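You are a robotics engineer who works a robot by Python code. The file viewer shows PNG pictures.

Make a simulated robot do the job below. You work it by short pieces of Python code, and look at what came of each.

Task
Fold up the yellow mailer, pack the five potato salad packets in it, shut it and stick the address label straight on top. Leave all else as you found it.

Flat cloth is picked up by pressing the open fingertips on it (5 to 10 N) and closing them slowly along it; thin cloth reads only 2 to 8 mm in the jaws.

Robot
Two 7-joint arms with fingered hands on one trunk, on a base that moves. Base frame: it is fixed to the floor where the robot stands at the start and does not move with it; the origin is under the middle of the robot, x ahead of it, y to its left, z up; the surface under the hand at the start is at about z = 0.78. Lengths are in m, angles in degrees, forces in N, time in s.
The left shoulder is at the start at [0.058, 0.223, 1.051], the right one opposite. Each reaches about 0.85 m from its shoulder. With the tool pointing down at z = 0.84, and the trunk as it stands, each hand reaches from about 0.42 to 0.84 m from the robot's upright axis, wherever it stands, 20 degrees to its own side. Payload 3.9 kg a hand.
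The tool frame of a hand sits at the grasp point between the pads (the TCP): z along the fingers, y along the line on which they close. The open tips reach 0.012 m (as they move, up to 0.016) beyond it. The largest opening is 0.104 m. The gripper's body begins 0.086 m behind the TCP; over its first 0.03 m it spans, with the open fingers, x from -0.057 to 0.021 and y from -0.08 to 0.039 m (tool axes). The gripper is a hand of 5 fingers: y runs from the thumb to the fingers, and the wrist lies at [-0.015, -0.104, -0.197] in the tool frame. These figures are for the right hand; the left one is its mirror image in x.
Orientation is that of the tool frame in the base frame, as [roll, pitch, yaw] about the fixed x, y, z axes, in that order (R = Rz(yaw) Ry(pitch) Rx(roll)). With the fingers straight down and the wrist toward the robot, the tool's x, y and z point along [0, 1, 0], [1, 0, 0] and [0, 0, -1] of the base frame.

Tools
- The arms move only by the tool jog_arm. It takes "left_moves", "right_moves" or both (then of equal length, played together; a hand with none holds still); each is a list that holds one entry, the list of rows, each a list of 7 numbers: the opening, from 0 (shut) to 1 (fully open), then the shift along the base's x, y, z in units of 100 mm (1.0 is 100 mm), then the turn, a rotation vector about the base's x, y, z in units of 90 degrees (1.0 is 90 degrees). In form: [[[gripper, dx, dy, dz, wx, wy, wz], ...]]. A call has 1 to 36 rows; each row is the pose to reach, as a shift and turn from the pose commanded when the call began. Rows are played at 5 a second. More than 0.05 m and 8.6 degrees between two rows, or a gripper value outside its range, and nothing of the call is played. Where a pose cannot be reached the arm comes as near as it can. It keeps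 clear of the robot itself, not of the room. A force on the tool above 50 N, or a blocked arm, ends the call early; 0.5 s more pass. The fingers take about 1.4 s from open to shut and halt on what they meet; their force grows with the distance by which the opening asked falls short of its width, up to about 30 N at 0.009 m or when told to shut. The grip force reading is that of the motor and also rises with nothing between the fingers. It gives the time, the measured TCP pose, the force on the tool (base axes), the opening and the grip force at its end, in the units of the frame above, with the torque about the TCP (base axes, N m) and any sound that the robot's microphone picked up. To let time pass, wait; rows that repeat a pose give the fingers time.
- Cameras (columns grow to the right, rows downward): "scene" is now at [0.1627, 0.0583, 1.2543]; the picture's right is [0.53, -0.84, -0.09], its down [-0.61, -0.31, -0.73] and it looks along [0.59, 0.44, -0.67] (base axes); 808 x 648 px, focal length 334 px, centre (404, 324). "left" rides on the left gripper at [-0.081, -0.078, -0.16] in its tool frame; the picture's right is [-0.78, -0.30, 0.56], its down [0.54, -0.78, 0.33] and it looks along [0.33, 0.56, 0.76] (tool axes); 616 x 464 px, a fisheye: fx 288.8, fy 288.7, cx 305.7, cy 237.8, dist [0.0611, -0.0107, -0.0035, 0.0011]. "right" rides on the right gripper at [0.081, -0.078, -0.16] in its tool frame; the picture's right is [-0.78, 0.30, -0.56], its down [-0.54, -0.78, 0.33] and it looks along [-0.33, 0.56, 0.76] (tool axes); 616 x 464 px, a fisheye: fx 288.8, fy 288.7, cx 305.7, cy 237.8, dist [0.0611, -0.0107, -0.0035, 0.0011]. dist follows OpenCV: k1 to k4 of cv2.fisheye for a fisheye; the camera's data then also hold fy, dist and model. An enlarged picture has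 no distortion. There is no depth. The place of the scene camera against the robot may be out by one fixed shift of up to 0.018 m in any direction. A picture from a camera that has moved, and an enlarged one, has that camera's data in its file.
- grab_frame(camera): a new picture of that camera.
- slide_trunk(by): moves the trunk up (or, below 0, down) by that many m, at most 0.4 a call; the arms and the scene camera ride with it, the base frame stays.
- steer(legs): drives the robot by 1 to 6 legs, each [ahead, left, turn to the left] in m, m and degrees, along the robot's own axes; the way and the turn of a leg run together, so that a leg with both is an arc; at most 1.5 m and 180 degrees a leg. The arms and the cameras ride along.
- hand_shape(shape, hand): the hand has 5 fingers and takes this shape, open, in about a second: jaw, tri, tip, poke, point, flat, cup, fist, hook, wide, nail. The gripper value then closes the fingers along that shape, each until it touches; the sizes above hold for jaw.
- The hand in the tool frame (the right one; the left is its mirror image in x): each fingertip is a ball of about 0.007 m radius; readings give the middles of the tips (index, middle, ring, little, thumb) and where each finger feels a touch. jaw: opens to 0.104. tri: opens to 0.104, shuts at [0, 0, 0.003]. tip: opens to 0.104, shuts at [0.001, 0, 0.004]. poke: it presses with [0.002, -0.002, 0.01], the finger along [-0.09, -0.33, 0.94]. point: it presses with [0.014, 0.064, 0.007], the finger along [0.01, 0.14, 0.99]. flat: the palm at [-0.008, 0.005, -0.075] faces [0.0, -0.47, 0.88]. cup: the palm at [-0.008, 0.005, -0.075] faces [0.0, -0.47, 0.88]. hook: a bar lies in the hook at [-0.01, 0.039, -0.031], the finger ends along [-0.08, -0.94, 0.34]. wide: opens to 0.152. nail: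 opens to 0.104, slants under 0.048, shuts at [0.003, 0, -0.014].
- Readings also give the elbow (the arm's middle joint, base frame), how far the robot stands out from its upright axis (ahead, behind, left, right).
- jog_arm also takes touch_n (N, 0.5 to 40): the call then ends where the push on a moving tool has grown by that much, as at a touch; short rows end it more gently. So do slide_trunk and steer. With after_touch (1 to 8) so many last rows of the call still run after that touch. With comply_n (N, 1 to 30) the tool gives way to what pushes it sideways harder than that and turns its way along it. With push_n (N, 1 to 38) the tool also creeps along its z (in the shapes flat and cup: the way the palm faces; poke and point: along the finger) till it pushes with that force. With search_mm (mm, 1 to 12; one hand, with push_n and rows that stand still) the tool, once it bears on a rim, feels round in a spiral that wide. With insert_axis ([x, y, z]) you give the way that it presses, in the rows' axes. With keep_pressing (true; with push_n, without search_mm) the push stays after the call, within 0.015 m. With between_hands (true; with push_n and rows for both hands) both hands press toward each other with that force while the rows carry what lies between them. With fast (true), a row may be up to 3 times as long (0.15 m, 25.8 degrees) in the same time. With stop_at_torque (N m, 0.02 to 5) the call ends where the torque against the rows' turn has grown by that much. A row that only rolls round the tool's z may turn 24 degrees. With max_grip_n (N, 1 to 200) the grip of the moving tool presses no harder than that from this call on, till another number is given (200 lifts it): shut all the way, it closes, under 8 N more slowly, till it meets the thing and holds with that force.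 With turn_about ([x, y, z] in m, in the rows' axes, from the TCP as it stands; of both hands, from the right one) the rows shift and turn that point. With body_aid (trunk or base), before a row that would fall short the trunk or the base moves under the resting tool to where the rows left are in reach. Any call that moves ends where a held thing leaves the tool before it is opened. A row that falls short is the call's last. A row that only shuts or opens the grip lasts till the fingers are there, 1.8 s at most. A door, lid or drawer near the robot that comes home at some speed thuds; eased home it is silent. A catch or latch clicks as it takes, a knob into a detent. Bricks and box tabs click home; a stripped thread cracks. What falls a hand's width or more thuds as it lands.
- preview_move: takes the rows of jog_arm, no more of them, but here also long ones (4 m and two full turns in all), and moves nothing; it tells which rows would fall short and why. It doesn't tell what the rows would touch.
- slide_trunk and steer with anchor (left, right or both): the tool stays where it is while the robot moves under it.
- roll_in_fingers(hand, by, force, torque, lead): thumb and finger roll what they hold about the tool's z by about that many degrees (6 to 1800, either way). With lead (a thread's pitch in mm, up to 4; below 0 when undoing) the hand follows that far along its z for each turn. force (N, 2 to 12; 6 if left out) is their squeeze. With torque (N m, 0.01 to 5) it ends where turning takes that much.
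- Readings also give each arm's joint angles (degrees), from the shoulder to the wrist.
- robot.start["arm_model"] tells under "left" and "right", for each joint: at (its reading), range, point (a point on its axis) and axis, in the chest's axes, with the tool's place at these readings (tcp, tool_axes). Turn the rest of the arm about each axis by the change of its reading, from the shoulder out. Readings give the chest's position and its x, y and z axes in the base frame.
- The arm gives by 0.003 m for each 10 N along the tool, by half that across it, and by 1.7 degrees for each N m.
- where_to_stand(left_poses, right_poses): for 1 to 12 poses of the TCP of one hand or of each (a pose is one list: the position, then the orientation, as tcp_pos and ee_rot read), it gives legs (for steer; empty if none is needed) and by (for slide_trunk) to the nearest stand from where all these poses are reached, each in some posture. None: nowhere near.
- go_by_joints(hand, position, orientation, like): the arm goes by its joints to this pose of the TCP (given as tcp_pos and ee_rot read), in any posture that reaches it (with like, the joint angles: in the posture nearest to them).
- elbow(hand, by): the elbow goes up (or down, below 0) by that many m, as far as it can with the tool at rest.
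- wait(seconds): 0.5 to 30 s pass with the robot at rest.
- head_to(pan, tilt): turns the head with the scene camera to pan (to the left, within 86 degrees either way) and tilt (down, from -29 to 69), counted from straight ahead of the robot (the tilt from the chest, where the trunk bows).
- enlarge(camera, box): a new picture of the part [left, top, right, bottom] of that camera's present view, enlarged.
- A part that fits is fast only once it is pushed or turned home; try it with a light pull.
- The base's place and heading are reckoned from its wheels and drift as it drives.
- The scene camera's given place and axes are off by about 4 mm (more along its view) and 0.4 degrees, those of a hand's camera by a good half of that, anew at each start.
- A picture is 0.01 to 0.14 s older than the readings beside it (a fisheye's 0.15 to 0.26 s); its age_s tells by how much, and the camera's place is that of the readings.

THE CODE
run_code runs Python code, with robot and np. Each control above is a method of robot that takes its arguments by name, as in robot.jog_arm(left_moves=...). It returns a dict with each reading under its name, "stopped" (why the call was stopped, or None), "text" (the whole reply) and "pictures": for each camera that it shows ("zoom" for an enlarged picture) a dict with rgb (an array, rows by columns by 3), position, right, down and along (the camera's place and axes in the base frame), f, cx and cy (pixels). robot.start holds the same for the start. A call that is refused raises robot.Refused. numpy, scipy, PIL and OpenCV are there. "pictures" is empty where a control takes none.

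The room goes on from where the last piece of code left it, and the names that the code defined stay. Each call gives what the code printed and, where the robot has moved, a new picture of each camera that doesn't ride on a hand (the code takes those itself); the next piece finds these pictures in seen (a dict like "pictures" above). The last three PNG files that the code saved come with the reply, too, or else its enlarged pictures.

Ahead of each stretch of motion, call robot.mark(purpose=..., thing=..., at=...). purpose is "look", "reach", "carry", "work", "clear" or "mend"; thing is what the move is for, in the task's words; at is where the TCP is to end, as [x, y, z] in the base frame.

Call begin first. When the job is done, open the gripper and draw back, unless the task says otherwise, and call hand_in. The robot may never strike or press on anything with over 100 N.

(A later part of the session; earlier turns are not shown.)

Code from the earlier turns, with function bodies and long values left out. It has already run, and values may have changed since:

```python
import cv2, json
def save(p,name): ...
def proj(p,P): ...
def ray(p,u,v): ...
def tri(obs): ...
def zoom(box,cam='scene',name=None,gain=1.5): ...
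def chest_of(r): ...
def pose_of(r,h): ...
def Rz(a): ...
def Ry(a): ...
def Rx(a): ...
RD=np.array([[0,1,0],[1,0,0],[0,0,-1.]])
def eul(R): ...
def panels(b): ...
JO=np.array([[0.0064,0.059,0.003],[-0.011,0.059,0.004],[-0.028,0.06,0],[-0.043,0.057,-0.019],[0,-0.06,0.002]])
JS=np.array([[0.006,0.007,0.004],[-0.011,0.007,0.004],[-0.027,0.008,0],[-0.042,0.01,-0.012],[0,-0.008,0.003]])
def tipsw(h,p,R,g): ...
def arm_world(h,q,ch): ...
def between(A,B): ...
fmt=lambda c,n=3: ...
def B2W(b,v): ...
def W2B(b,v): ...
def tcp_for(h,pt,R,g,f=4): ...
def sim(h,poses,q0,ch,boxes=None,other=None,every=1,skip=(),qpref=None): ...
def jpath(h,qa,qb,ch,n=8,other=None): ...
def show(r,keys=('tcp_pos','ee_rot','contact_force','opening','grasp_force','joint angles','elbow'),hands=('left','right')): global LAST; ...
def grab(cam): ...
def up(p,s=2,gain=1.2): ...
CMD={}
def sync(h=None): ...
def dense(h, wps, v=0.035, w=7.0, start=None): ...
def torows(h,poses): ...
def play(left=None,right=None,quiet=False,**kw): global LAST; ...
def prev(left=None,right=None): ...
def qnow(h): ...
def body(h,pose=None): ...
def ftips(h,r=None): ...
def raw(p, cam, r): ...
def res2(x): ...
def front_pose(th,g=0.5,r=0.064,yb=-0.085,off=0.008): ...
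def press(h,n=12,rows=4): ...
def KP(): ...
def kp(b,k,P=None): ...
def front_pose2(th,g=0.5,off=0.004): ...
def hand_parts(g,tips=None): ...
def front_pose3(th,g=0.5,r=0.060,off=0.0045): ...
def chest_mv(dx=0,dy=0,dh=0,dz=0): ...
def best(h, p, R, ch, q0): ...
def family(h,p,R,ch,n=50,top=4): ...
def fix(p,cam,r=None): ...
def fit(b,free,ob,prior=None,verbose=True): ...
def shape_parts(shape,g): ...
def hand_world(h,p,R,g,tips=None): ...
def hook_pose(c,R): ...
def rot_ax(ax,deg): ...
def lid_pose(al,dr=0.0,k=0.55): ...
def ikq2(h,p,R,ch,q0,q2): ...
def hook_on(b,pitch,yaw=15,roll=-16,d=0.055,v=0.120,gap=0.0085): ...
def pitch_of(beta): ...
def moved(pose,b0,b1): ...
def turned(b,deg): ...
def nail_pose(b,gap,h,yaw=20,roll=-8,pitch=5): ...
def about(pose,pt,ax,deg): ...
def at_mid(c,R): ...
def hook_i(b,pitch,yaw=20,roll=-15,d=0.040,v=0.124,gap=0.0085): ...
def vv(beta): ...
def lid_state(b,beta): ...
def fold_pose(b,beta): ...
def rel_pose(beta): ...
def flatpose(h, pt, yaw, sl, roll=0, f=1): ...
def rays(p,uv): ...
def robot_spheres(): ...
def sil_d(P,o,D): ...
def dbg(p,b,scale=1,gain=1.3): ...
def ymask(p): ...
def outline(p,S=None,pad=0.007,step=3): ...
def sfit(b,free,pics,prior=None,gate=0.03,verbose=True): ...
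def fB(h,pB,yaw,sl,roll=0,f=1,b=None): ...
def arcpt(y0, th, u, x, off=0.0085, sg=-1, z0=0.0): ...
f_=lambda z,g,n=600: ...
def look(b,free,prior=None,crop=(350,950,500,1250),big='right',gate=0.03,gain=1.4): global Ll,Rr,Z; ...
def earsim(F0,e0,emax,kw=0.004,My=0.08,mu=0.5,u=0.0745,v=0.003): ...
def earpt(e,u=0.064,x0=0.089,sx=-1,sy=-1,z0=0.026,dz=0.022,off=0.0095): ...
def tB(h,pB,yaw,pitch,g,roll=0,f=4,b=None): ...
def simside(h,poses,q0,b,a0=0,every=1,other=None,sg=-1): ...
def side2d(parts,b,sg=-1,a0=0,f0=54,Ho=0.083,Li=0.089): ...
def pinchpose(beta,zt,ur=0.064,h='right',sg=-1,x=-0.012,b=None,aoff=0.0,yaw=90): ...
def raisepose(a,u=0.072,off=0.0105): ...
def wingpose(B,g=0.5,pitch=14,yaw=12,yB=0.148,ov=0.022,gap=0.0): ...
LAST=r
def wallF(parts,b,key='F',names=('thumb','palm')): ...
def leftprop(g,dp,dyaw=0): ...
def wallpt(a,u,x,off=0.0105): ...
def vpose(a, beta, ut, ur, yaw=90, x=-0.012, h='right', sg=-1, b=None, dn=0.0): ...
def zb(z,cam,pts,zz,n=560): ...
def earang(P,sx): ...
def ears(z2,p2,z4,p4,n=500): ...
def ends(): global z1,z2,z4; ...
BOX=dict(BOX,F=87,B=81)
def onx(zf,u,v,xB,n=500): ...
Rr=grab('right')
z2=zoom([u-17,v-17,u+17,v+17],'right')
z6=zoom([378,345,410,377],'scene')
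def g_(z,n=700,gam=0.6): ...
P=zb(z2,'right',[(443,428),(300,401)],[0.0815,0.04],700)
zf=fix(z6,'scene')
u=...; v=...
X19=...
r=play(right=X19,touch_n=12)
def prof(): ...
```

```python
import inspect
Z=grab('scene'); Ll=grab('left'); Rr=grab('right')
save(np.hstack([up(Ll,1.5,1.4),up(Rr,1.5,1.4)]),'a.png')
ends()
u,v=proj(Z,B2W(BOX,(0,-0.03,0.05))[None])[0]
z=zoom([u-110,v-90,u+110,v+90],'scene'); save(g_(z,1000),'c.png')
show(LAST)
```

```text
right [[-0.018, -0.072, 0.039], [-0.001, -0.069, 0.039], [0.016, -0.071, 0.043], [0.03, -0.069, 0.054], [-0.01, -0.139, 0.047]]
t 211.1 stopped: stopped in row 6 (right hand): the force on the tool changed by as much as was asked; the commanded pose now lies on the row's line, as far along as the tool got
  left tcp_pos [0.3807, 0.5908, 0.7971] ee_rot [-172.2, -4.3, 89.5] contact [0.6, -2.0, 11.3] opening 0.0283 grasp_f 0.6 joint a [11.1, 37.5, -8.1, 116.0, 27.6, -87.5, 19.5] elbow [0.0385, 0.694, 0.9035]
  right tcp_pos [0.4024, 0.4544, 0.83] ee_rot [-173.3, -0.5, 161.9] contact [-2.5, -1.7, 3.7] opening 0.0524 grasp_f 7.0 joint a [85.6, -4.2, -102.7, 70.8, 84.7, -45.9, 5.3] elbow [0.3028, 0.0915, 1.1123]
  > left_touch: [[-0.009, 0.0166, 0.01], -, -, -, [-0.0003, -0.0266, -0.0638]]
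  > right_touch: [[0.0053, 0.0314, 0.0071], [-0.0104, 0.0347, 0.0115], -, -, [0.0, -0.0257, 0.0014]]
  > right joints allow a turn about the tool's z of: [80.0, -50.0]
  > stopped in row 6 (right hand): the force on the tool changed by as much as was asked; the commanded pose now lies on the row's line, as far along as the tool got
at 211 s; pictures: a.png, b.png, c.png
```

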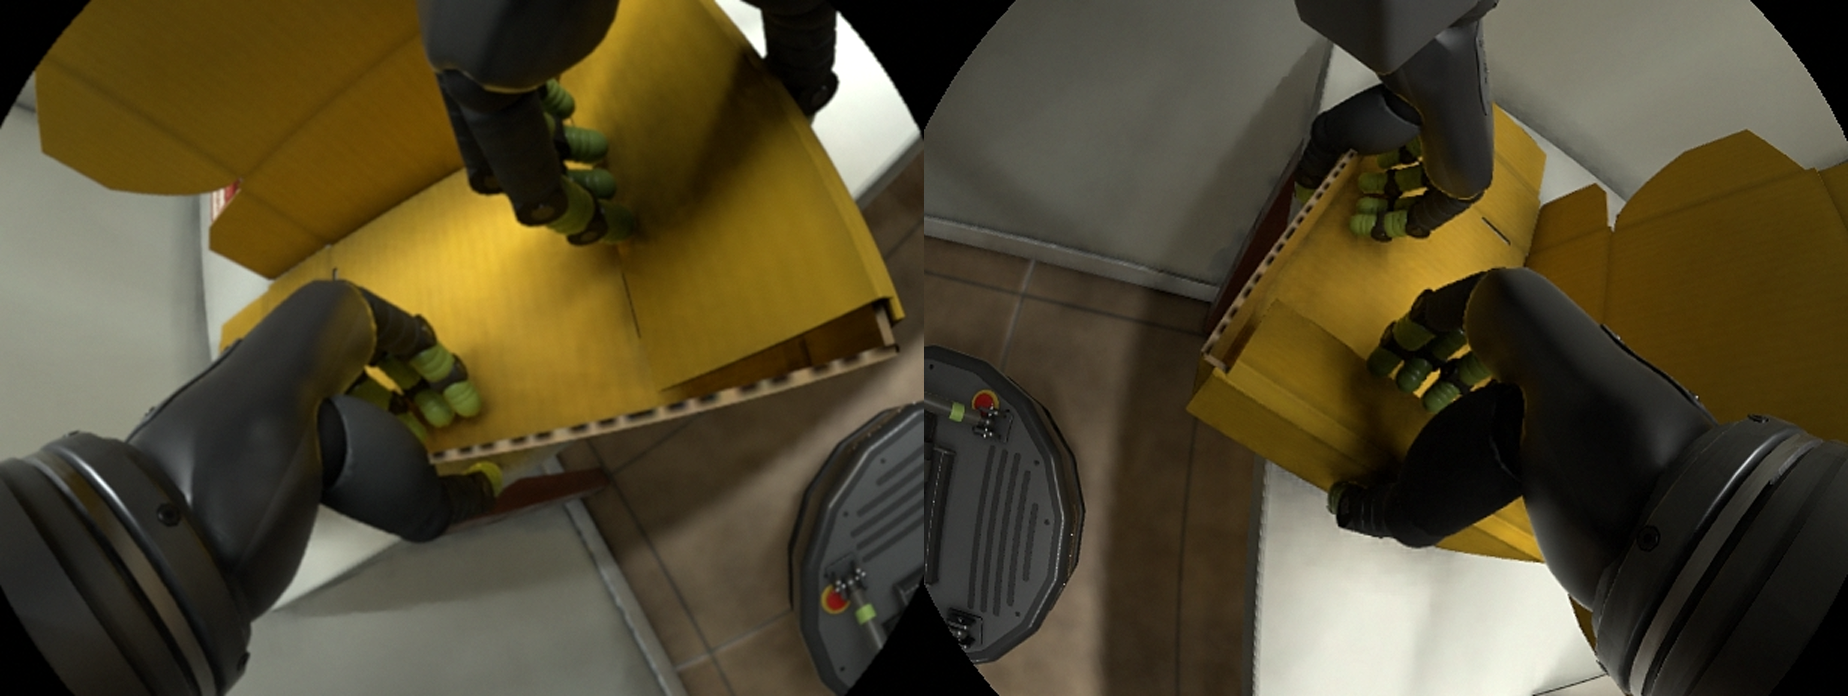

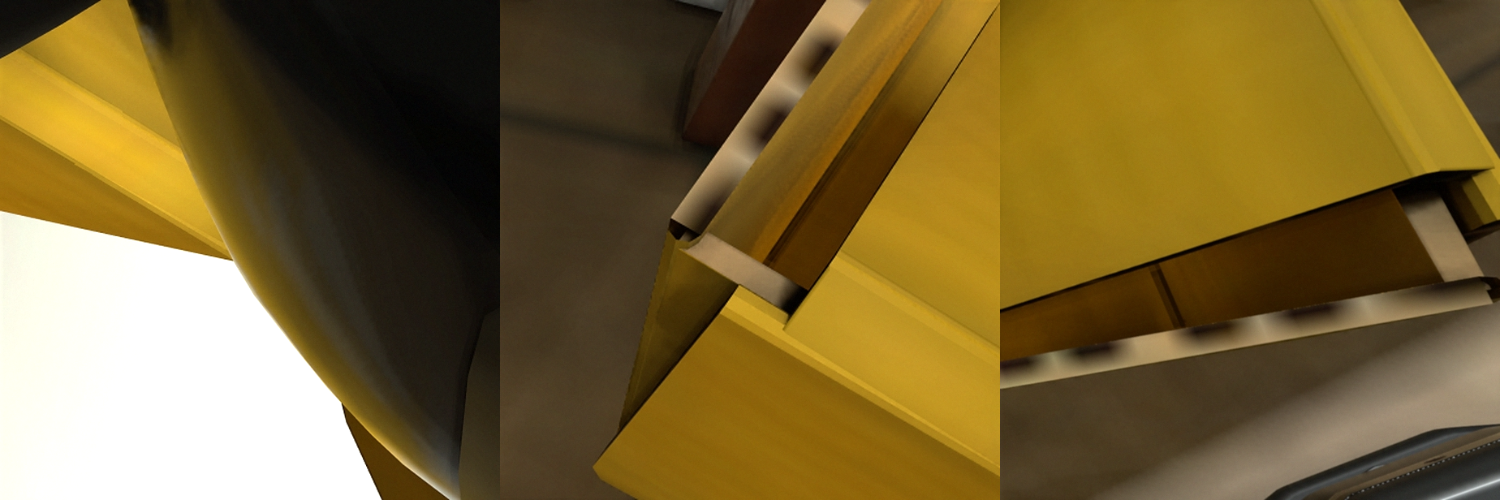

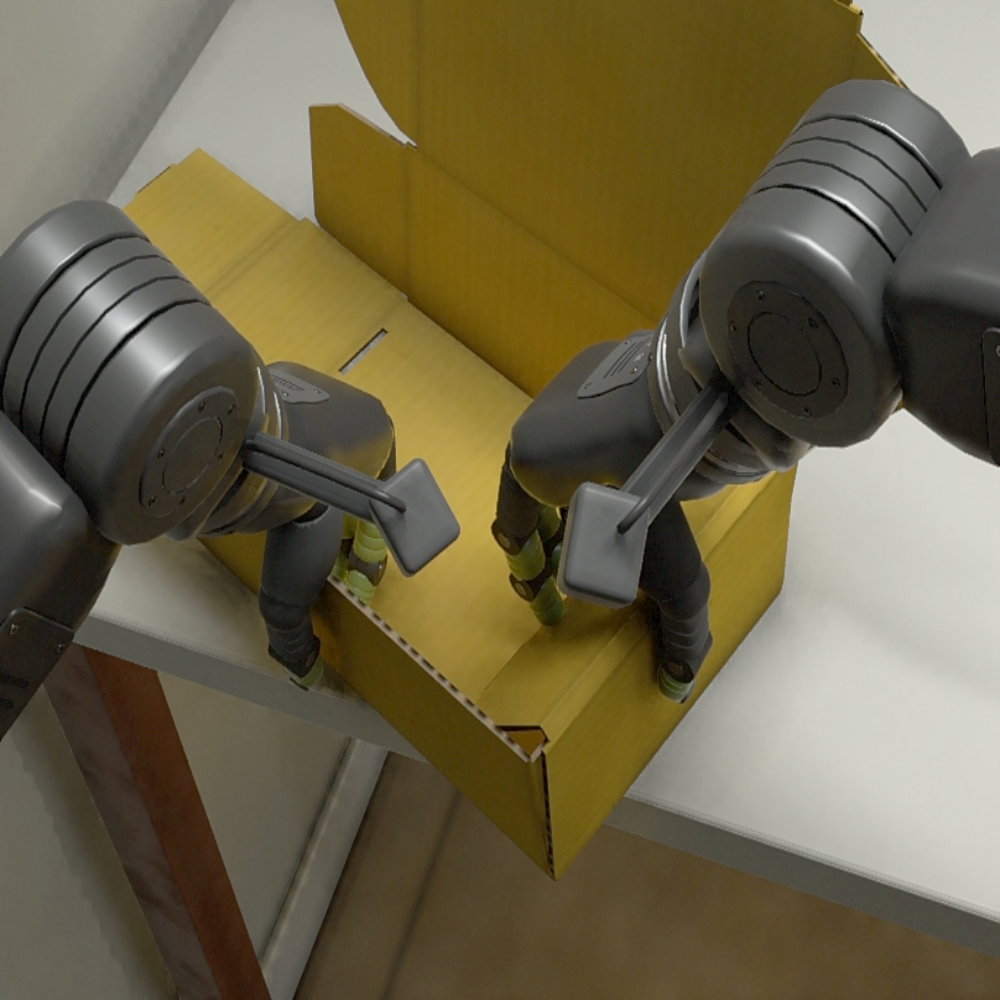

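```python
def zz(cam,X,w):
    p=grab(cam); u,v=proj(p,np.array([X]))[0]; W_,H_=(808,648) if cam=='scene' else (616,464)
    u=np.clip(u,w,W_-w); v=np.clip(v,w,H_-w); return zoom([u-w,v-w,u+w,v+w],cam)
Xf=B2W(BOX,(-0.079,-0.121,0.083))
za=zz('left',Xf,24); zb_=zz('right',Xf,18); zc=zz('scene',Xf,14)
save(np.hstack([f_(za,2.2,640),f_(zb_,2.2,640),f_(zc,1.6,640)]),'a.png')
zd=zz('left',B2W(BOX,(0.0,-0.115,0.04)),70); ze=zz('scene',B2W(BOX,(0.083,-0.12,0.08)),25)
save(np.hstack([f_(zd,2.5,900),f_(ze,1.6,900)]),'b.png')
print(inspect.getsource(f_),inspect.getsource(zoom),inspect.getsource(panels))
```

```text
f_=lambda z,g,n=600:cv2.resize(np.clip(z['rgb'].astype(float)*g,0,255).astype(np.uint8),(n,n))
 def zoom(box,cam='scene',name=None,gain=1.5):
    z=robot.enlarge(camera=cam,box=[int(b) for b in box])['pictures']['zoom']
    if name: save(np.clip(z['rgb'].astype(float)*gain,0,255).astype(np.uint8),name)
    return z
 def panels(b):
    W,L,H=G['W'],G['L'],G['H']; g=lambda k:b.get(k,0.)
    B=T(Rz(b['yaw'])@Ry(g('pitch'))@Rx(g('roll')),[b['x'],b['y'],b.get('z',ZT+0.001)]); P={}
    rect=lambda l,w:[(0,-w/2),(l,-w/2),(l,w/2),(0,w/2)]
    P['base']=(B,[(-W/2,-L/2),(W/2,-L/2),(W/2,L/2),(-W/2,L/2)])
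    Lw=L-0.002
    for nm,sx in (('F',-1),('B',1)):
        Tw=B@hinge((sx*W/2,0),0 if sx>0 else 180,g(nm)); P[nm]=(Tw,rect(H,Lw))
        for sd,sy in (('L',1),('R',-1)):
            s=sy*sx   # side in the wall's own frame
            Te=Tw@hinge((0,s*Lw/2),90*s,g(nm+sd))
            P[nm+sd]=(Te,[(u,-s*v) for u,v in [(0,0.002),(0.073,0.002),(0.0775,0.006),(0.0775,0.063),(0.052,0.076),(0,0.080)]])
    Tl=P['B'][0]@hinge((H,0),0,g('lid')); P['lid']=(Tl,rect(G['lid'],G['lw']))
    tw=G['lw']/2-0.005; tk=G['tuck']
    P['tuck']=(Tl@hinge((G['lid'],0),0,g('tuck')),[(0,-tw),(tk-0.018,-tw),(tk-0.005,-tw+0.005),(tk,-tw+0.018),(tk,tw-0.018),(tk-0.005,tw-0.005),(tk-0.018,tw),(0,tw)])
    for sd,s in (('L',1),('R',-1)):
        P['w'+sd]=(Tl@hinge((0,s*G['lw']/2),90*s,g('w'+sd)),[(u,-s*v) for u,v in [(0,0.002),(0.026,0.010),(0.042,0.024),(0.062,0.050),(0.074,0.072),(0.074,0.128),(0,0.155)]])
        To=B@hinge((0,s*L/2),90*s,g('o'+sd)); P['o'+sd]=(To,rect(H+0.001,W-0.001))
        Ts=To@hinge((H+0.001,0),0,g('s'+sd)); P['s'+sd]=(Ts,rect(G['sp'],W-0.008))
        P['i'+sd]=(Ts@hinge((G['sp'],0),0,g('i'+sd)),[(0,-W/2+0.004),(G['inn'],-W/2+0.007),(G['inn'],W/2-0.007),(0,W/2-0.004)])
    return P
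at 211 s; pictures: a.png, b.png
```

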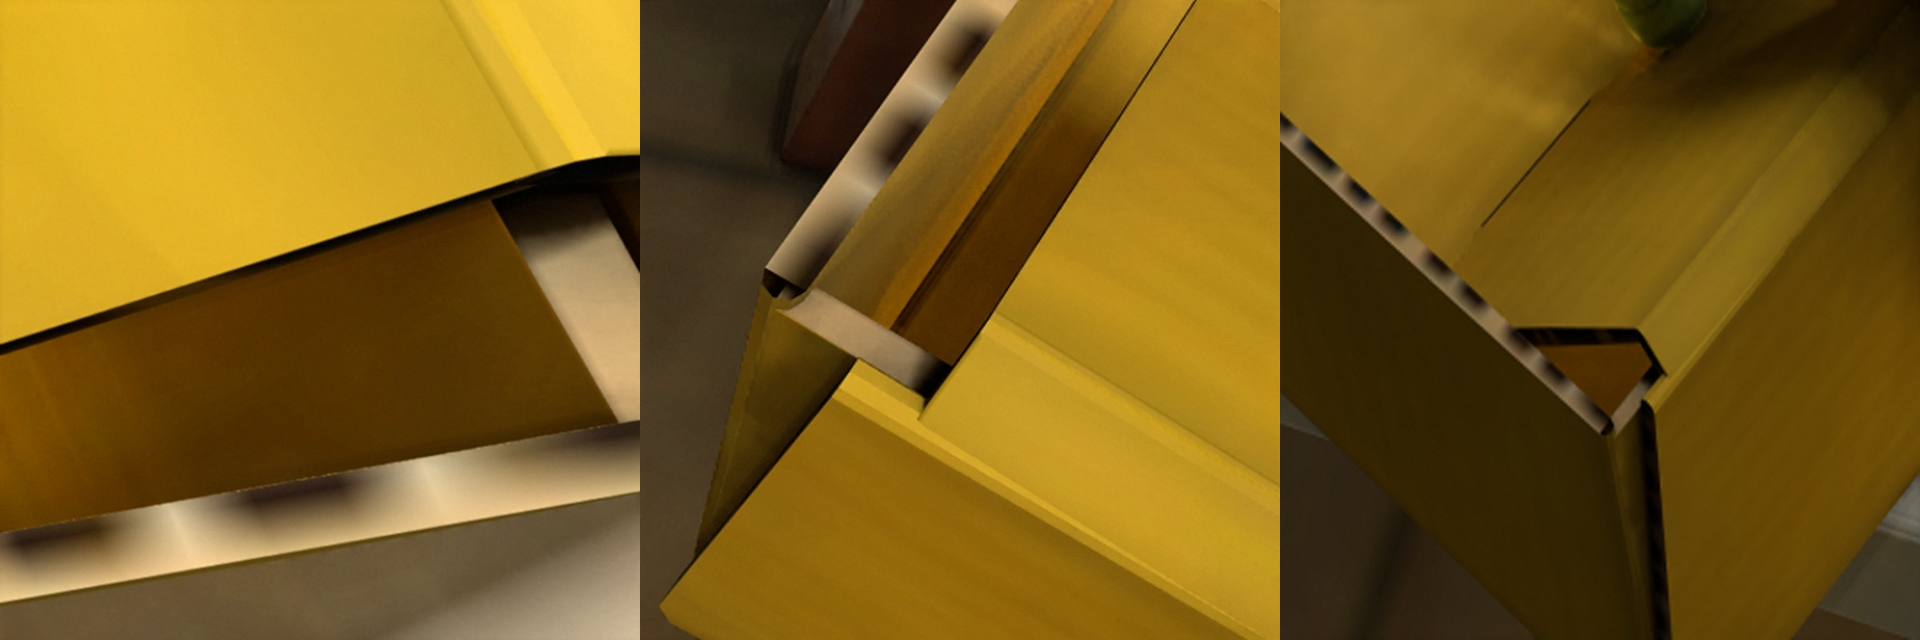

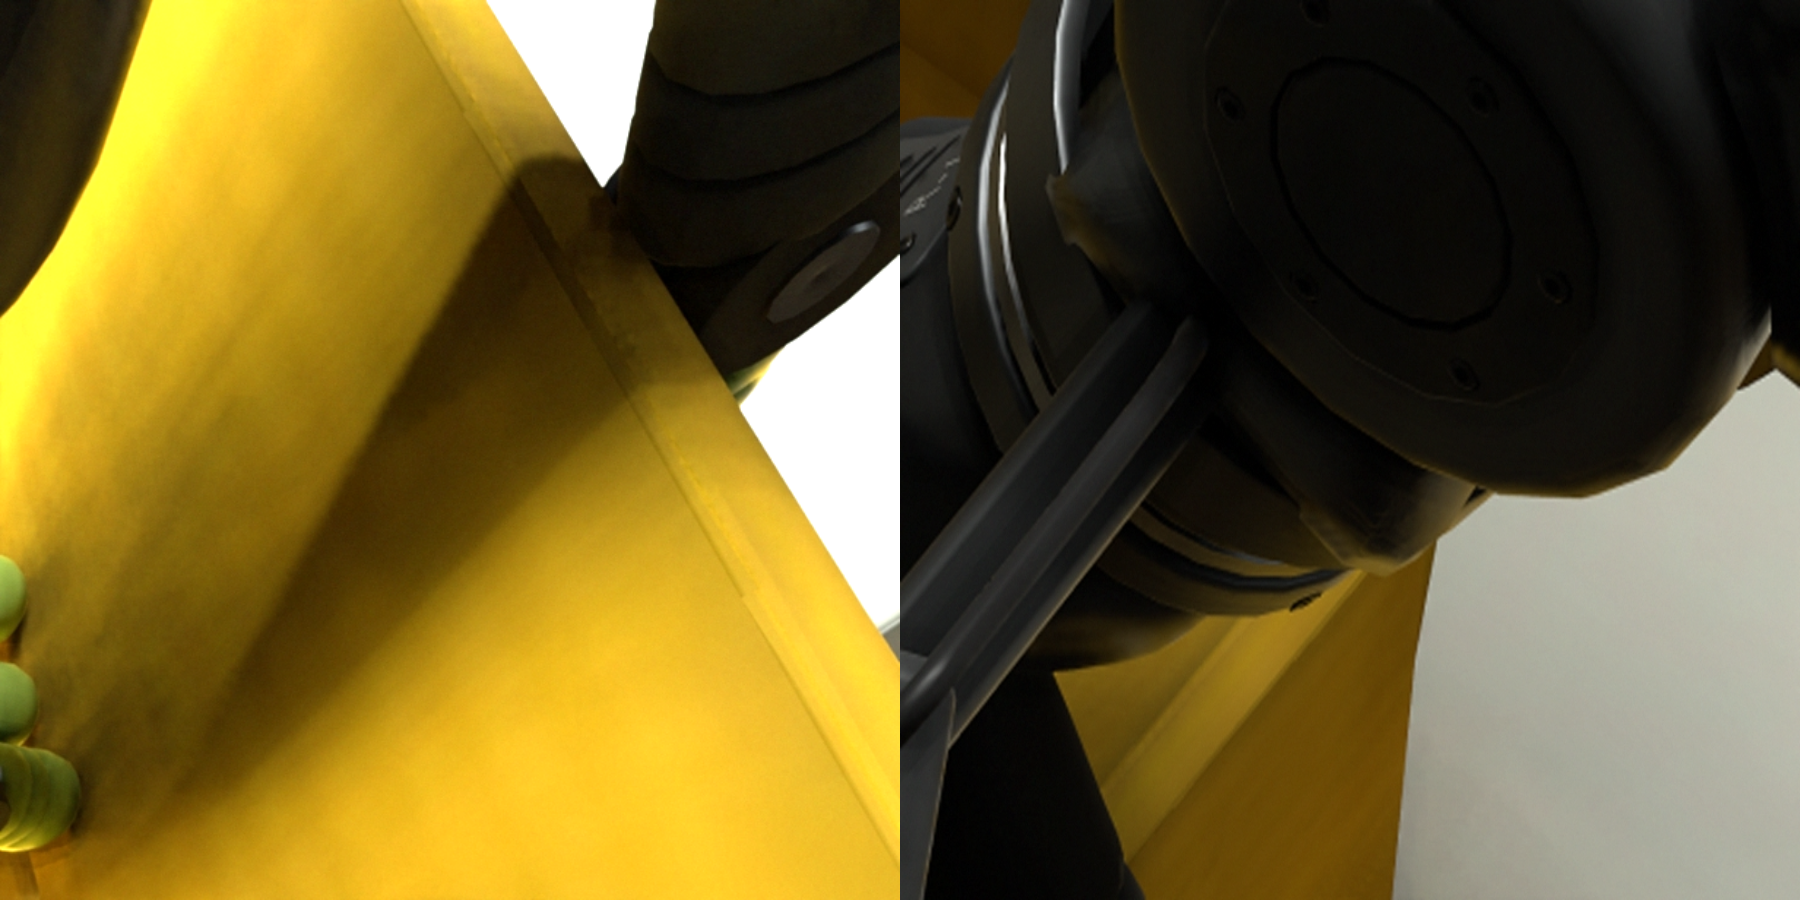

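```python
BOX.update(sR=42,iR=96,FR=90,BR=95)
b=look(BOX,['x','y','yaw','F','B','lid'],crop=(200,800,500,1250),big='left')
print({k:round(float(v),4) for k,v in b.items()})
print(JS,JO)
```

```text
sfit {'x': '0.4521±1.2', 'y': '0.544±0.8', 'yaw': '-18.3±0.3', 'F': '81.7±1.1', 'B': '84.1±1.6', 'lid': '-2.4±2.1'} n [156, 304, 202] med 1.6 in2mm 57%
left [[-0.066, 0.023, 0.009], [-0.067, 0.039, 0.01], [-0.076, 0.054, 0.014], [-0.076, 0.068, 0.026], [-0.103, 0.015, 0.014]]
right [[-0.026, -0.067, 0.039], [-0.009, -0.065, 0.039], [0.008, -0.068, 0.043], [0.023, -0.065, 0.054], [-0.019, -0.134, 0.047]]
{'x': 0.4521, 'y': 0.544, 'yaw': -18.3, 'F': 81.7, 'z': 0.783, 'B': 84.1, 'lid': -2.4, 'wL': 0.0, 'sR': 42.0, 'iR': 96.0, 'FR': 90.0, 'BR': 95.0, 'oR': 90.0}
[[ 0.006  0.007  0.004]
 [-0.011  0.007  0.004]
 [-0.027  0.008  0.   ]
 [-0.042  0.01  -0.012]
 [ 0.    -0.008  0.003]] [[ 0.0064  0.059   0.003 ]
 [-0.011   0.059   0.004 ]
 [-0.028   0.06    0.    ]
 [-0.043   0.057  -0.019 ]
 [ 0.     -0.06    0.002 ]]
at 211 s; pictures: a.png, b.png
```

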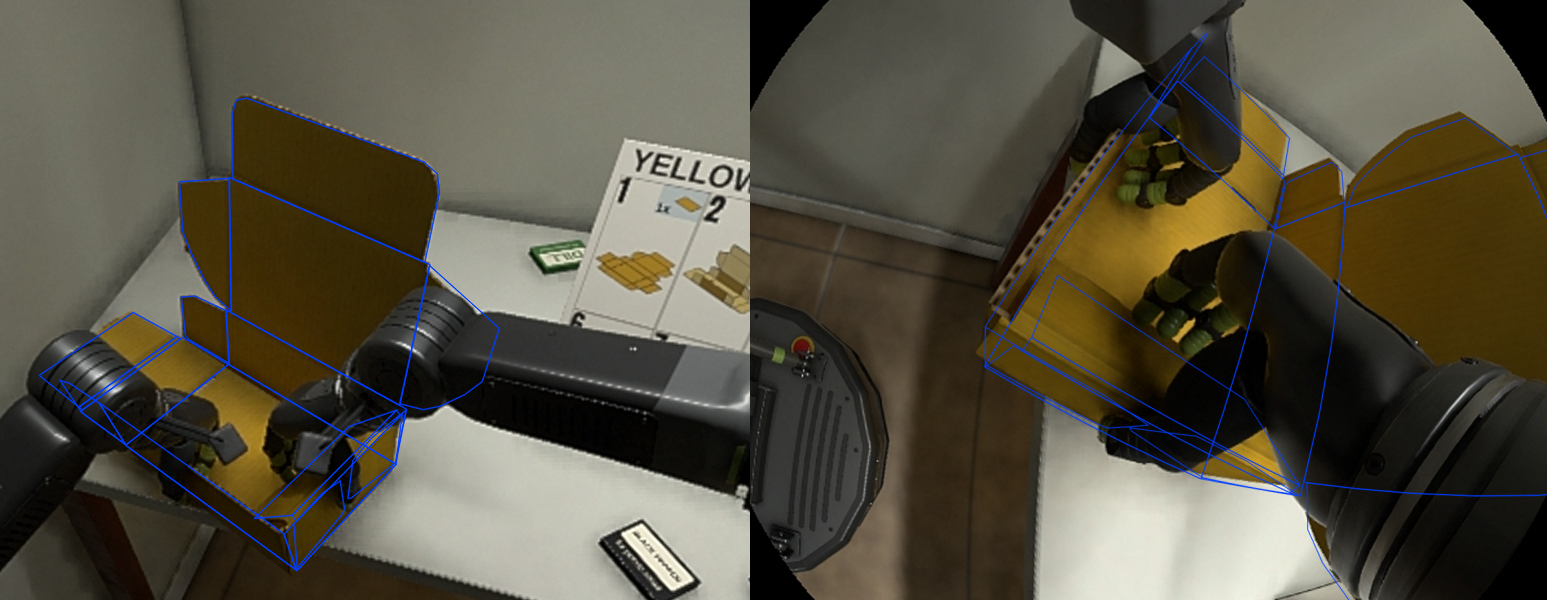

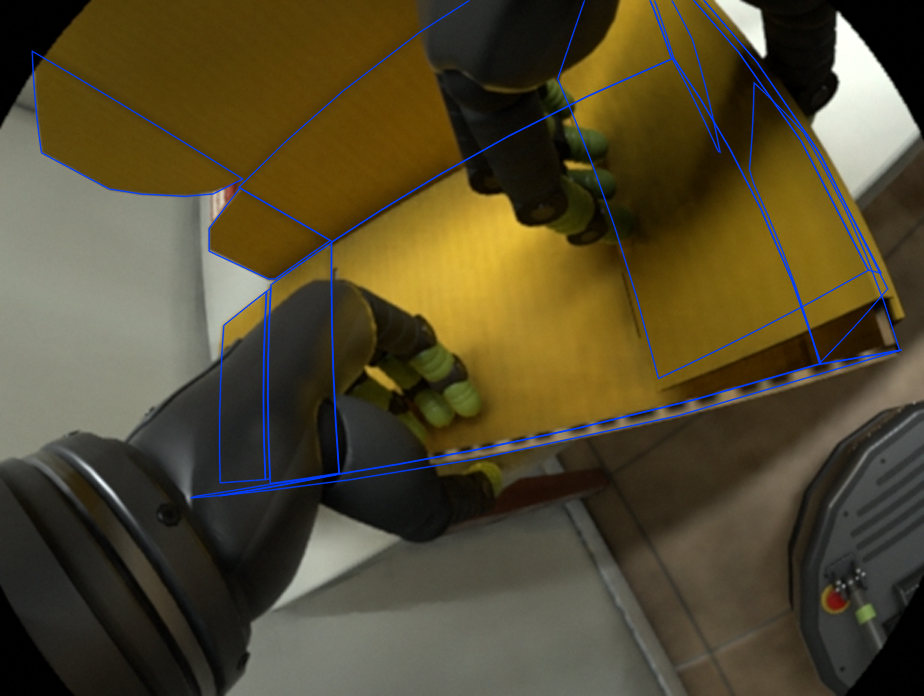

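```python
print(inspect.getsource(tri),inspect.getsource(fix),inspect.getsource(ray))
Xf=B2W(BOX,(-0.079,-0.123,0.083))
za=fix(zz('left',Xf,34)) if False else zz('left',Xf,34); zb_=zz('right',Xf,18); zc=zz('scene',Xf,10)
print(za['rgb'].shape,zb_['rgb'].shape,zc['rgb'].shape, za['f'],za['cx'],zc['f'],zc['cx'])
save(np.hstack([f_(za,2.2,640),f_(zb_,2.2,640),f_(zc,1.8,640)]),'a.png')
```

```text
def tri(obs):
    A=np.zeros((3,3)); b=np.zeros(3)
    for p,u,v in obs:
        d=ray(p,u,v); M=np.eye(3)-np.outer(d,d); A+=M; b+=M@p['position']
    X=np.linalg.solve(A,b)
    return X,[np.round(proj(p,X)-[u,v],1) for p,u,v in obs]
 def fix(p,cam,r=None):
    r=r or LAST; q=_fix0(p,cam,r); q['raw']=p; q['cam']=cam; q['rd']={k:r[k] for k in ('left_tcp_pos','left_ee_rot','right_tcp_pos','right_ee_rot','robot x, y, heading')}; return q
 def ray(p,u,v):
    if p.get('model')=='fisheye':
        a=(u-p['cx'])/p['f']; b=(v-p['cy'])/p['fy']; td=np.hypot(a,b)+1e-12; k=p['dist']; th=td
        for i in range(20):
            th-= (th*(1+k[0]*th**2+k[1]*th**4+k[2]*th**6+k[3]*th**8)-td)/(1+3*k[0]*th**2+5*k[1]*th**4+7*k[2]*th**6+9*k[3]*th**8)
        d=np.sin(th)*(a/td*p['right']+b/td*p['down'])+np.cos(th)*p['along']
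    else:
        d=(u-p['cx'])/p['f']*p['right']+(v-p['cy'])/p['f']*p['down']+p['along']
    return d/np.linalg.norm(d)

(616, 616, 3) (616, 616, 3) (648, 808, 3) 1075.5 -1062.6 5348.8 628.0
at 211 s; pictures: a.png
```

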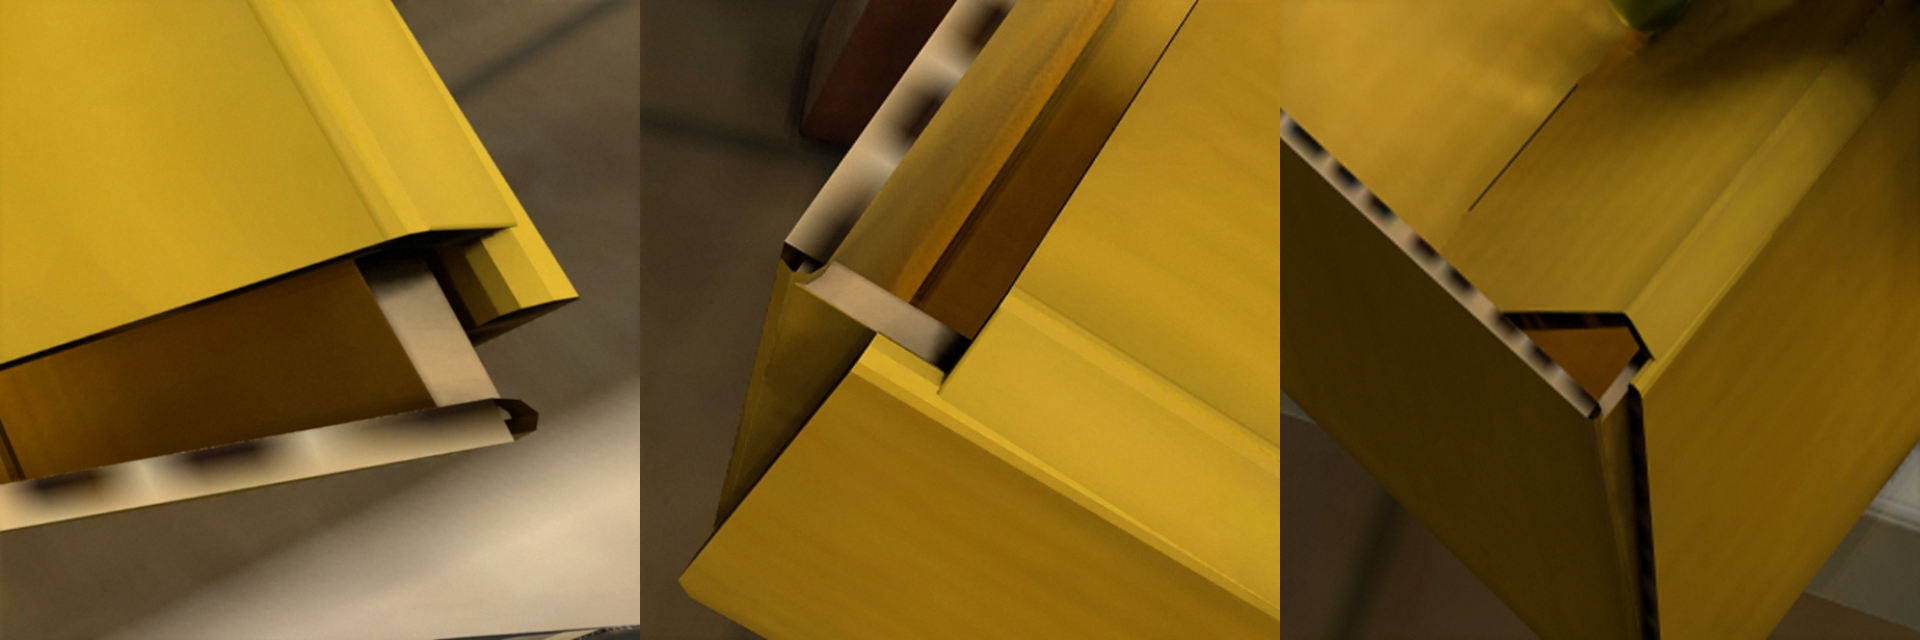

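```python
A_=fix(za,'left'); B_=fix(zb_,'right'); C_=fix(zc,'scene')
sa=616/640
def T3(l,r,s):
    ob=[]
    if l: ob.append((A_,l[0]*sa,l[1]*sa))
    if r: ob.append((B_,(r[0]-640)*sa,r[1]*sa))
    if s: ob.append((C_,(s[0]-1280)*808/640,s[1]*648/640))
    X,e=tri(ob); return np.round(W2B(BOX,X)*1000,1),[x.tolist() for x in e]
print('outer top out',T3((578,297),(852,378),(1643,398)))
print('outer top in',T3((520,308),(875,333),(1631,385)))
print('spine low',T3((516,226),(938,392),(1655,360)))
print('i crease',T3((428,231),(1000,305),(1627,313)))
print('i crease2',T3((390,241),(1012,286),(1622,313)))
print('Fwall top out',T3((513,441),(783,243),(1588,413)))
print('Fwall top in',T3((497,399),(812,260),(1595,405)))
# ear's inner top edge: line through two views
def line2(p1,a1,b1,p2,a2,b2,xq):
    n1=np.cross(ray(p1,*a1),ray(p1,*b1)); n2=np.cross(ray(p2,*a2),ray(p2,*b2)); ex=B2W(BOX,(1,0,0))-B2W(BOX,(0,0,0))
    return [np.round(W2B(BOX,np.linalg.solve(np.array([n1,n2,ex]),[n1@p1['position'],n2@p2['position'],ex@B2W(BOX,(x,0,0))]))*1000,1) for x in xq]
S=lambda *v:np.array(v)*sa
print('ear inner top',line2(A_,S(356,260),S(437,407),B_,S(833-640,262),S(972-640,340),[-0.085,-0.075]))
print('ear outer top',line2(A_,S(428,262),S(500,398),B_,S(797-640,283),S(935-640,366),[-0.085,-0.075]))
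```

```text
outer top out (array([ -81.8, -131.7,   84.5]), [[-15.3, 29.5], [-21.8, 44.4], [-7.3, -19.9]])
outer top in (array([ -82.1, -129.5,   85.4]), [[-12.4, 31.0], [-21.2, 48.7], [-9.0, -21.1]])
spine low (array([ -78. , -130.4,   86.3]), [[-12.6, 28.8], [-20.8, 44.0], [-8.0, -20.0]])
i crease (array([ -78.2, -126. ,   91.1]), [[-7.8, 26.8], [-17.9, 39.1], [-7.0, -18.4]])
i crease2 (array([ -78.2, -124.9,   90.5]), [[-8.7, 28.3], [-21.1, 43.1], [-7.9, -20.7]])
Fwall top out (array([ -88.3, -127.5,   84.7]), [[-10.9, 28.3], [-18.0, 43.6], [-7.4, -18.4]])
Fwall top in (array([ -86.6, -127.6,   84.8]), [[-10.4, 37.0], [-17.0, 45.4], [-5.1, -21.0]])
ear inner top [array([ -85. , -125.3,   87.9]), array([ -75. , -125. ,   88.6])]
ear outer top [array([ -85. , -127.3,   88. ]), array([ -75. , -127.3,   88.4])]
at 211 s; pictures: none, as the robot has not moved
```

```python
print('outer top out',T3((578,297),(852,378),None))
print('outer top in',T3((520,308),(875,333),None))
print('outer bevel low',T3((472,333),(878,330),None))
print('spine low',T3((516,226),(938,392),None))
print('i crease',T3((428,231),(1000,305),None))
print('i crease2',T3((390,241),(1012,286),None))
print('Fwall top out',T3((513,441),(783,243),None))
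print('Fwall top in',T3((497,399),(812,260),None))
print('roof front edge',line2(A_,S(390,241),S(0,357),B_,S(1012-640,286),S(1198-640,0),[-0.0782,-0.078,-0.077]))
```

```text
outer top out (array([ -81.9, -130.4,   89.8]), [[8.5, 9.2], [10.1, 3.7]])
outer top in (array([ -82.1, -128.1,   91. ]), [[10.0, 11.1], [12.2, 4.5]])
outer bevel low (array([ -82.3, -127.3,   88.7]), [[5.9, 6.8], [7.6, 2.9]])
spine low (array([ -78.2, -129.1,   91.4]), [[7.7, 8.3], [9.4, 3.2]])
i crease (array([ -78.3, -124.9,   95.4]), [[7.5, 8.3], [9.3, 3.2]])
i crease2 (array([ -78.4, -123.7,   95.4]), [[7.2, 8.2], [9.2, 3.2]])
Fwall top out (array([ -88.1, -126.4,   89.8]), [[10.6, 12.5], [13.0, 5.5]])
Fwall top in (array([ -86.3, -126.4,   90.3]), [[14.1, 16.1], [17.3, 6.9]])
roof front edge [array([-78.2, -66.5,  65.4]), array([-78., -57.,  59.]), array([-77. ,  -9.7,  27.1])]
at 211 s; pictures: none, as the robot has not moved
```

```python
BOX.update(x=0.4477,y=0.5498,yaw=-19.7,F=87,B=82,lid=-2,sR=46,iR=92)
print('left tips',np.round([W2B(BOX,t) for t in ftips('left')],4).tolist())
def RB(h):
    R=Rz(-BOX['yaw'])@pose_of(LAST,h)[1]; return np.round(R.T,2)
print(RB('left'),RB('right'))
def lB(pB,g,yaw=0,pitch=0,tilt=0,f=0,h='left',b=None):
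    # jaw, y_tool along +x_B; tilt>0: fingertips point toward -y_B
    b=b or BOX; R=Rz(b['yaw'])@Rx(-tilt)@Rz(yaw)@Ry(-pitch)@RD
    return (tcp_for(h,B2W(b,pB),R,g,f),R,g)
ch=chest_of(LAST); oth=body('right',(*pose_of(LAST,'right'),0.5))
for yaw,pitch,tilt,g,x in [(0,-7,0,0.28,-0.058),(0,-7,8,0.28,-0.058),(10,-7,8,0.28,-0.058),(-10,-7,8,0.28,-0.058),(-20,-7,8,0.3,-0.058),(-20,0,12,0.3,-0.058)]:
    ps=lB((x,-0.056,0.010),g,yaw,pitch,tilt)
    print(yaw,pitch,tilt,np.round([W2B(BOX,t) for t in tipsw('left',*ps)],3).tolist())
    sim('left',[ps],qnow('left'),ch,BOX,oth,skip=('base','table'))
ps=(*pose_of(LAST,'left'),0.27); sim('left',[ps],qnow('left'),ch,BOX,oth,skip=('base','table'))
print({k:len(v) for k,v in hand_world('left',*ps).items()})
```

```text
left tips [[-0.0602, 0.017, 0.0092], [-0.0615, 0.0335, 0.0095], [-0.0717, 0.0479, 0.0139], [-0.0713, 0.0621, 0.0265], [-0.0972, 0.0088, 0.0137]]
[[-0.33  0.94  0.07]
 [ 0.93  0.34 -0.14]
 [-0.15  0.03 -0.99]] [[-1.   -0.03  0.01]
 [-0.03  0.99 -0.12]
 [-0.01 -0.12 -0.99]]
0 -7 0 [[-0.058, -0.056, 0.01], [-0.058, -0.039, 0.01], [-0.057, -0.023, 0.014], [-0.054, -0.008, 0.027], [-0.102, -0.05, 0.016]]
0 [0.357 0.529 0.799] e0 [  9  38 -11 120  39 -83   8] m24 | idx/iR:-0 thumb/F:3 lit/F:16 mid/iR:17 | other idx/idx:5
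0 -7 8 [[-0.058, -0.056, 0.01], [-0.058, -0.039, 0.007], [-0.057, -0.022, 0.009], [-0.054, -0.006, 0.02], [-0.102, -0.049, 0.015]]
0 [0.357 0.53  0.798] e0 [  9  38  -6 117  48 -82   6] m27 | idx/iR:2 thumb/F:3 palm/F:12 lit/F:12 | other idx/idx:7
10 -7 8 [[-0.058, -0.056, 0.01], [-0.061, -0.039, 0.007], [-0.062, -0.023, 0.009], [-0.063, -0.006, 0.02], [-0.102, -0.057, 0.017]]
0 [0.355 0.527 0.799] e0 [  8  35  -6 119  40 -85  16] m25 | thumb/F:3 lit/F:4 idx/iR:4 palm/F:7 | other idx/idx:8
-10 -7 8 [[-0.058, -0.056, 0.01], [-0.055, -0.039, 0.007], [-0.051, -0.023, 0.009], [-0.046, -0.007, 0.021], [-0.1, -0.042, 0.014]]
0 [0.359 0.533 0.798] e0 [ 10  41  -7 113  56 -79  -5] m31 | idx/iR:0 thumb/F:1 palm/F:16 mid/iR:17 | other idx/idx:6
-20 -7 8 [[-0.058, -0.056, 0.01], [-0.052, -0.04, 0.007], [-0.045, -0.025, 0.009], [-0.038, -0.01, 0.021], [-0.099, -0.034, 0.014]]
0 [0.361 0.536 0.798] e0 [ 12  43  -9 110  63 -78 -16] m34 | idx/iR:-2 thumb/F:-0 mid/iR:14 palm/F:17 | other idx/idx:7
-20 0 12 [[-0.058, -0.056, 0.01], [-0.052, -0.04, 0.006], [-0.046, -0.025, 0.007], [-0.04, -0.008, 0.018], [-0.099, -0.035, 0.006]]
0 [0.361 0.536 0.794] e0 [  6  44  -4 108  71 -69 -22] m36 | idx/iR:0 thumb/F:4 palm/F:5 idx/F:10 | other idx/idx:11
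0 [0.381 0.591 0.797] e0 [ 11  38  -8 116  28 -87  19] m28 | thumb/F:-4 lit/F:7 ring/F:10 palm/F:13 | other cam/cam:42
{'idx': 20, 'mid': 20, 'ring': 20, 'lit': 18, 'thumb': 18, 'palm': 32, 'wrist': 5, 'cam': 11}
at 211 s; pictures: none, as the robot has not moved
```

```python
Ll=grab('left'); Rr=grab('right')
X,e=tri([(Ll,658/1.5,390/1.5),(Rr,(1275-924)/1.5,300/1.5)]); print('free edge front corner',np.round(W2B(BOX,X),4),e)
sync('left'); CMD['left']=(CMD['left'][0],CMD['left'][1],0.36)
gL=0.27
def pairs(A,B,n=4):
    o=[]
    for k in A:
        for j in B: o.append((between({k:A[k]},{j:B[j]})[0],k,j))
    o.sort(); return fmt(o,n)
for yaw,pitch,tilt,x in [(20,-8.6,-1,-0.060),(10,-8.6,0,-0.059),(5,-8.6,0,-0.058),(5,-8.6,4,-0.058),(5,-12,2,-0.060),(5,-15,2,-0.061)]:
    ps=lB((x,-0.053,0.0095),gL,yaw,pitch,tilt)
    print(yaw,pitch,tilt,np.round([W2B(BOX,t) for t in tipsw('left',*ps)],3).tolist())
    sim('left',[ps],qnow('left'),ch,BOX,None,skip=('base','table')); print('    ',pairs(hand_world('left',*ps),oth))
```

```text
free edge front corner [-0.0757 -0.074   0.0424] [array([0.7, 1.4]), array([1. , 0.3])]
20 -8.6 -1 [[-0.06, -0.053, 0.009], [-0.066, -0.037, 0.01], [-0.07, -0.021, 0.014], [-0.073, -0.006, 0.027], [-0.102, -0.062, 0.017]]
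0 [0.353 0.526 0.799] e0 [ 10  32 -12 124  23 -93  27] m20 | thumb/F:1 lit/F:2 ring/F:6 idx/iR:7
     cam/cam:-6 idx/idx:9 palm/idx:17 mid/idx:22
10 -8.6 0 [[-0.059, -0.053, 0.009], [-0.062, -0.036, 0.009], [-0.063, -0.02, 0.013], [-0.063, -0.005, 0.027], [-0.102, -0.054, 0.017]]
0 [0.355 0.529 0.799] e0 [ 10  35 -11 122  32 -89  18] m22 | thumb/F:2 idx/iR:5 lit/F:10 ring/F:12
     idx/idx:7 cam/cam:8 palm/idx:16 mid/idx:18
5 -8.6 0 [[-0.058, -0.053, 0.009], [-0.06, -0.036, 0.009], [-0.059, -0.02, 0.013], [-0.058, -0.004, 0.027], [-0.101, -0.051, 0.017]]
0 [0.357 0.53  0.799] e0 [ 10  37 -11 120  35 -87  13] m24 | thumb/F:2 idx/iR:4 lit/F:15 mid/F:16
     idx/idx:5 cam/cam:16 palm/idx:16 mid/idx:16
5 -8.6 4 [[-0.058, -0.053, 0.009], [-0.06, -0.036, 0.008], [-0.059, -0.019, 0.011], [-0.058, -0.003, 0.023], [-0.101, -0.05, 0.017]]
0 [0.357 0.531 0.799] e0 [ 10  37  -9 119  40 -86  12] m25 | thumb/F:2 idx/iR:5 lit/F:13 palm/F:14
     idx/idx:7 palm/idx:18 mid/idx:19 idx/mid:21
5 -12 2 [[-0.06, -0.053, 0.009], [-0.062, -0.036, 0.009], [-0.061, -0.019, 0.012], [-0.059, -0.004, 0.025], [-0.102, -0.05, 0.019]]
0 [0.356 0.531 0.8  ] e0 [ 13  37 -11 118  39 -90  13] m25 | thumb/F:1 idx/iR:5 mid/F:14 ring/F:14
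     idx/idx:6 cam/cam:12 palm/idx:14 mid/idx:17
5 -15 2 [[-0.061, -0.053, 0.009], [-0.063, -0.036, 0.009], [-0.062, -0.019, 0.012], [-0.059, -0.004, 0.024], [-0.103, -0.05, 0.022]]
0 [0.355 0.532 0.801] e0 [ 16  36 -12 116  40 -94  13] m21 | thumb/F:-1 idx/iR:5 mid/F:13 ring/F:14
     idx/idx:4 cam/cam:7 palm/idx:11 mid/idx:15
at 211 s; pictures: none, as the robot has not moved
```

```python
gL=0.24
L1=lB((-0.058,-0.054,0.0095),gL,10,-8.6,2)
L2p=lB((-0.058,-0.054,0.0095),gL,10,-15,2)
up_=lambda ps,dz:(ps[0]+[0,0,dz],ps[1],ps[2])
c=CMD['left']
XL=dense('left',[(c[0]+[-0.001,0,0.014],c[1],gL,2),up_(L1,0.014)+(4,),L1+(2,)])
print('left'); QL=sim('left',XL,qnow('left'),ch,BOX,oth,skip=('base','table'))
print(pairs(hand_world('left',*L1),oth)); sim('left',[L2p],QL[-1],ch,BOX,None,skip=('base','table'))
othL={**hand_world('left',*L1),**arm_world('left',QL[-1],ch)}
rp=lambda x,y,z,yaw,pitch,roll,g:tB('right',(x,y,z),yaw,pitch,g,roll)
RW=[rp(-0.008,-0.1405,0.050,90,12,0,0.58),rp(-0.006,-0.141,0.056,90,45,-8,0.58),rp(-0.012,-0.141,0.060,88,66,-45,0.42),rp(-0.012,-0.141,0.062,88,72,-85,0.6),rp(-0.008,-0.141,0.062,90,72,-90,1.0),rp(-0.006,-0.140,0.062,104,72,-90,1.0)]
XR=dense('right',RW,w=8.2,start=(*pose_of(LAST,'right'),0.5)); print(len(XR))
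QR=sim('right',XR,qnow('right'),ch,BOX,othL)
print(np.round([W2B(BOX,t) for t in tipsw('right',*XR[-1])],3).tolist())
```

```text
left
0 [0.38  0.591 0.804] e0 [ 11  38  -8 117  28 -89  20] m26 | thumb/F:0 lit/F:10 ring/F:12 mid/F:15 | other cam/cam:39
1 [0.38  0.591 0.811] e0 [ 12  38  -7 117  29 -90  20] m25 | thumb/F:4 lit/F:7 ring/F:9 mid/F:12 | other cam/cam:37
2 [0.374 0.575 0.812] e0 [ 12  38  -8 119  30 -90  19] m25 | thumb/F:4 lit/F:9 ring/F:10 mid/F:13 | other cam/cam:27
3 [0.369 0.559 0.812] e0 [ 12  37  -8 120  32 -90  19] m24 | thumb/F:4 lit/F:11 ring/F:11 mid/F:14 | other cam/cam:17
4 [0.363 0.544 0.813] e0 [ 12  36  -9 121  33 -90  18] m23 | thumb/F:4 ring/F:13 lit/F:13 mid/F:15 | other cam/cam:10
5 [0.358 0.528 0.813] e0 [ 12  35 -10 122  35 -91  18] m22 | idx/iR:4 thumb/F:4 ring/F:14 lit/F:15 | other idx/idx:3
6 [0.358 0.528 0.806] e0 [ 11  35 -10 121  34 -89  17] m23 | thumb/F:4 idx/iR:5 ring/F:14 lit/F:14 | other idx/idx:4
7 [0.358 0.528 0.799] e0 [ 10  35 -10 120  34 -88  17] m24 | thumb/F:0 idx/iR:5 lit/F:11 ring/F:13 | other idx/idx:6
idx/idx:6 cam/cam:9 palm/idx:15 mid/idx:18
0 [0.358 0.528 0.801] e0 [ 16  35 -13 116  36 -95  17] m20 | thumb/F:-4 idx/iR:5 ring/F:14 mid/F:14
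22
0 [0.403 0.455 0.834] e0 [  85   -1 -103   76   80  -40    9] m22 | mid/iR:3 idx/iR:3 thumb/oR:5 thumb/FR:6 | other idx/idx:8
1 [0.404 0.455 0.839] e0 [  84    3 -103   80   73  -33   14] m26 | thumb/oR:6 thumb/FR:7 mid/iR:10 idx/iR:11 | other idx/idx:11
2 [0.405 0.455 0.843] e0 [  82    6 -102   84   65  -28   20] m29 | thumb/oR:6 thumb/FR:7 thumb/sR:15 mid/iR:17 | other idx/idx:14
3 [0.406 0.452 0.848] e0 [  78   10 -100   88   54  -24   27] m33 | thumb/oR:7 thumb/FR:8 thumb/sR:19 mid/iR:21 | other idx/idx:19
4 [0.406 0.449 0.853] e0 [ 72  14 -95  90  44 -21  31] m37 | thumb/oR:7 thumb/FR:8 thumb/sR:22 thumb/BR:22 | other idx/idx:25
5 [0.407 0.446 0.858] e0 [ 65  16 -89  92  35 -18  33] m39 | thumb/oR:7 thumb/FR:8 thumb/BR:22 thumb/sR:23 | other idx/idx:31
6 [0.407 0.444 0.863] e0 [ 58  18 -83  93  28 -14  34] m41 | thumb/oR:7 thumb/FR:8 thumb/BR:22 thumb/sR:23 | other idx/idx:37
7 [0.408 0.441 0.867] e0 [ 51  19 -77  93  23  -9  33] m42 | thumb/oR:6 thumb/FR:7 thumb/BR:21 thumb/sR:21 | other idx/palm:43
8 [0.408 0.437 0.867] e0 [ 43  18 -70  94  21  -9  34] m41 | thumb/oR:6 thumb/FR:7 lit/sR:18 lit/iR:18 | other idx/palm:51
9 [0.409 0.434 0.866] e0 [ 36  16 -64  94  19  -8  35] m39 | thumb/oR:6 thumb/FR:7 lit/sR:11 lit/iR:11 | other idx/idx:58
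10 [0.409 0.43  0.865] e0 [ 29  14 -57  94  17  -8  35] m37 | ring/sR:3 ring/iR:3 thumb/oR:6 ring/BR:7 | other idx/idx:65
11 [0.41  0.426 0.865] e0 [ 23  11 -52  94  15  -7  36] m34 | ring/sR:-3 ring/iR:-3 ring/BR:2 ring/oR:2 | other idx/idx:72
12 [0.41  0.423 0.864] e0 [ 18   7 -47  95  14  -7  36] m30 | ring/sR:-2 ring/oR:-2 mid/sR:-1 mid/iR:-1 | other thumb/idx:76
13 [0.411 0.419 0.863] e0 [ 13   4 -42  95  13  -6  37] m27 | mid/sR:-1 mid/iR:-1 mid/oR:0 ring/oR:2 | other thumb/idx:76
14 [0.414 0.416 0.86 ] e0 [  9   0 -38  95  13  -9  38] m23 | mid/oR:-3 mid/sR:-3 mid/iR:1 mid/BR:2 | other thumb/idx:76
15 [0.416 0.414 0.858] e0 [  6  -4 -34  96  13 -13  39] m19 | mid/oR:-1 mid/sR:-0 idx/sR:1 idx/iR:1 | other thumb/idx:76
16 [0.419 0.411 0.855] e0 [  3  -9 -30  97  13 -17  41] m14 | idx/oR:-1 idx/sR:-1 idx/iR:2 mid/oR:2 | other thumb/idx:76
17 [0.422 0.408 0.852] e0 [  0 -14 -26  98  12 -21  43] m9 | idx/oR:1 idx/sR:1 idx/BR:5 mid/oR:6 | other thumb/idx:76
18 [0.425 0.406 0.849] e0 [ -2 -19 -23  98  10 -25  45] m4 | idx/oR:4 thumb/oR:6 idx/sR:7 thumb/FR:7 | other thumb/idx:76
19 [0.448 0.398 0.846] e0 [  3 -19 -19  96  13 -30  48] m4 | thumb/oR:6 thumb/FR:7 idx/wR:13 idx/B:14 | other thumb/idx:77
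20 [0.451 0.405 0.846] e0 [  9 -12 -23  93  23 -32  47] m11 | thumb/oR:6 idx/wR:6 thumb/FR:7 idx/BR:8 | other thumb/idx:77
21 [0.454 0.412 0.846] e0 [ 15  -6 -27  89  34 -33  44] m17 | idx/wR:1 idx/BR:4 idx/B:4 thumb/oR:5 | other thumb/idx:77
[[0.109, -0.108, 0.068], [0.11, -0.113, 0.051], [0.113, -0.121, 0.036], [0.116, -0.144, 0.028], [-0.006, -0.14, 0.062]]
at 211 s; pictures: none, as the robot has not moved
```

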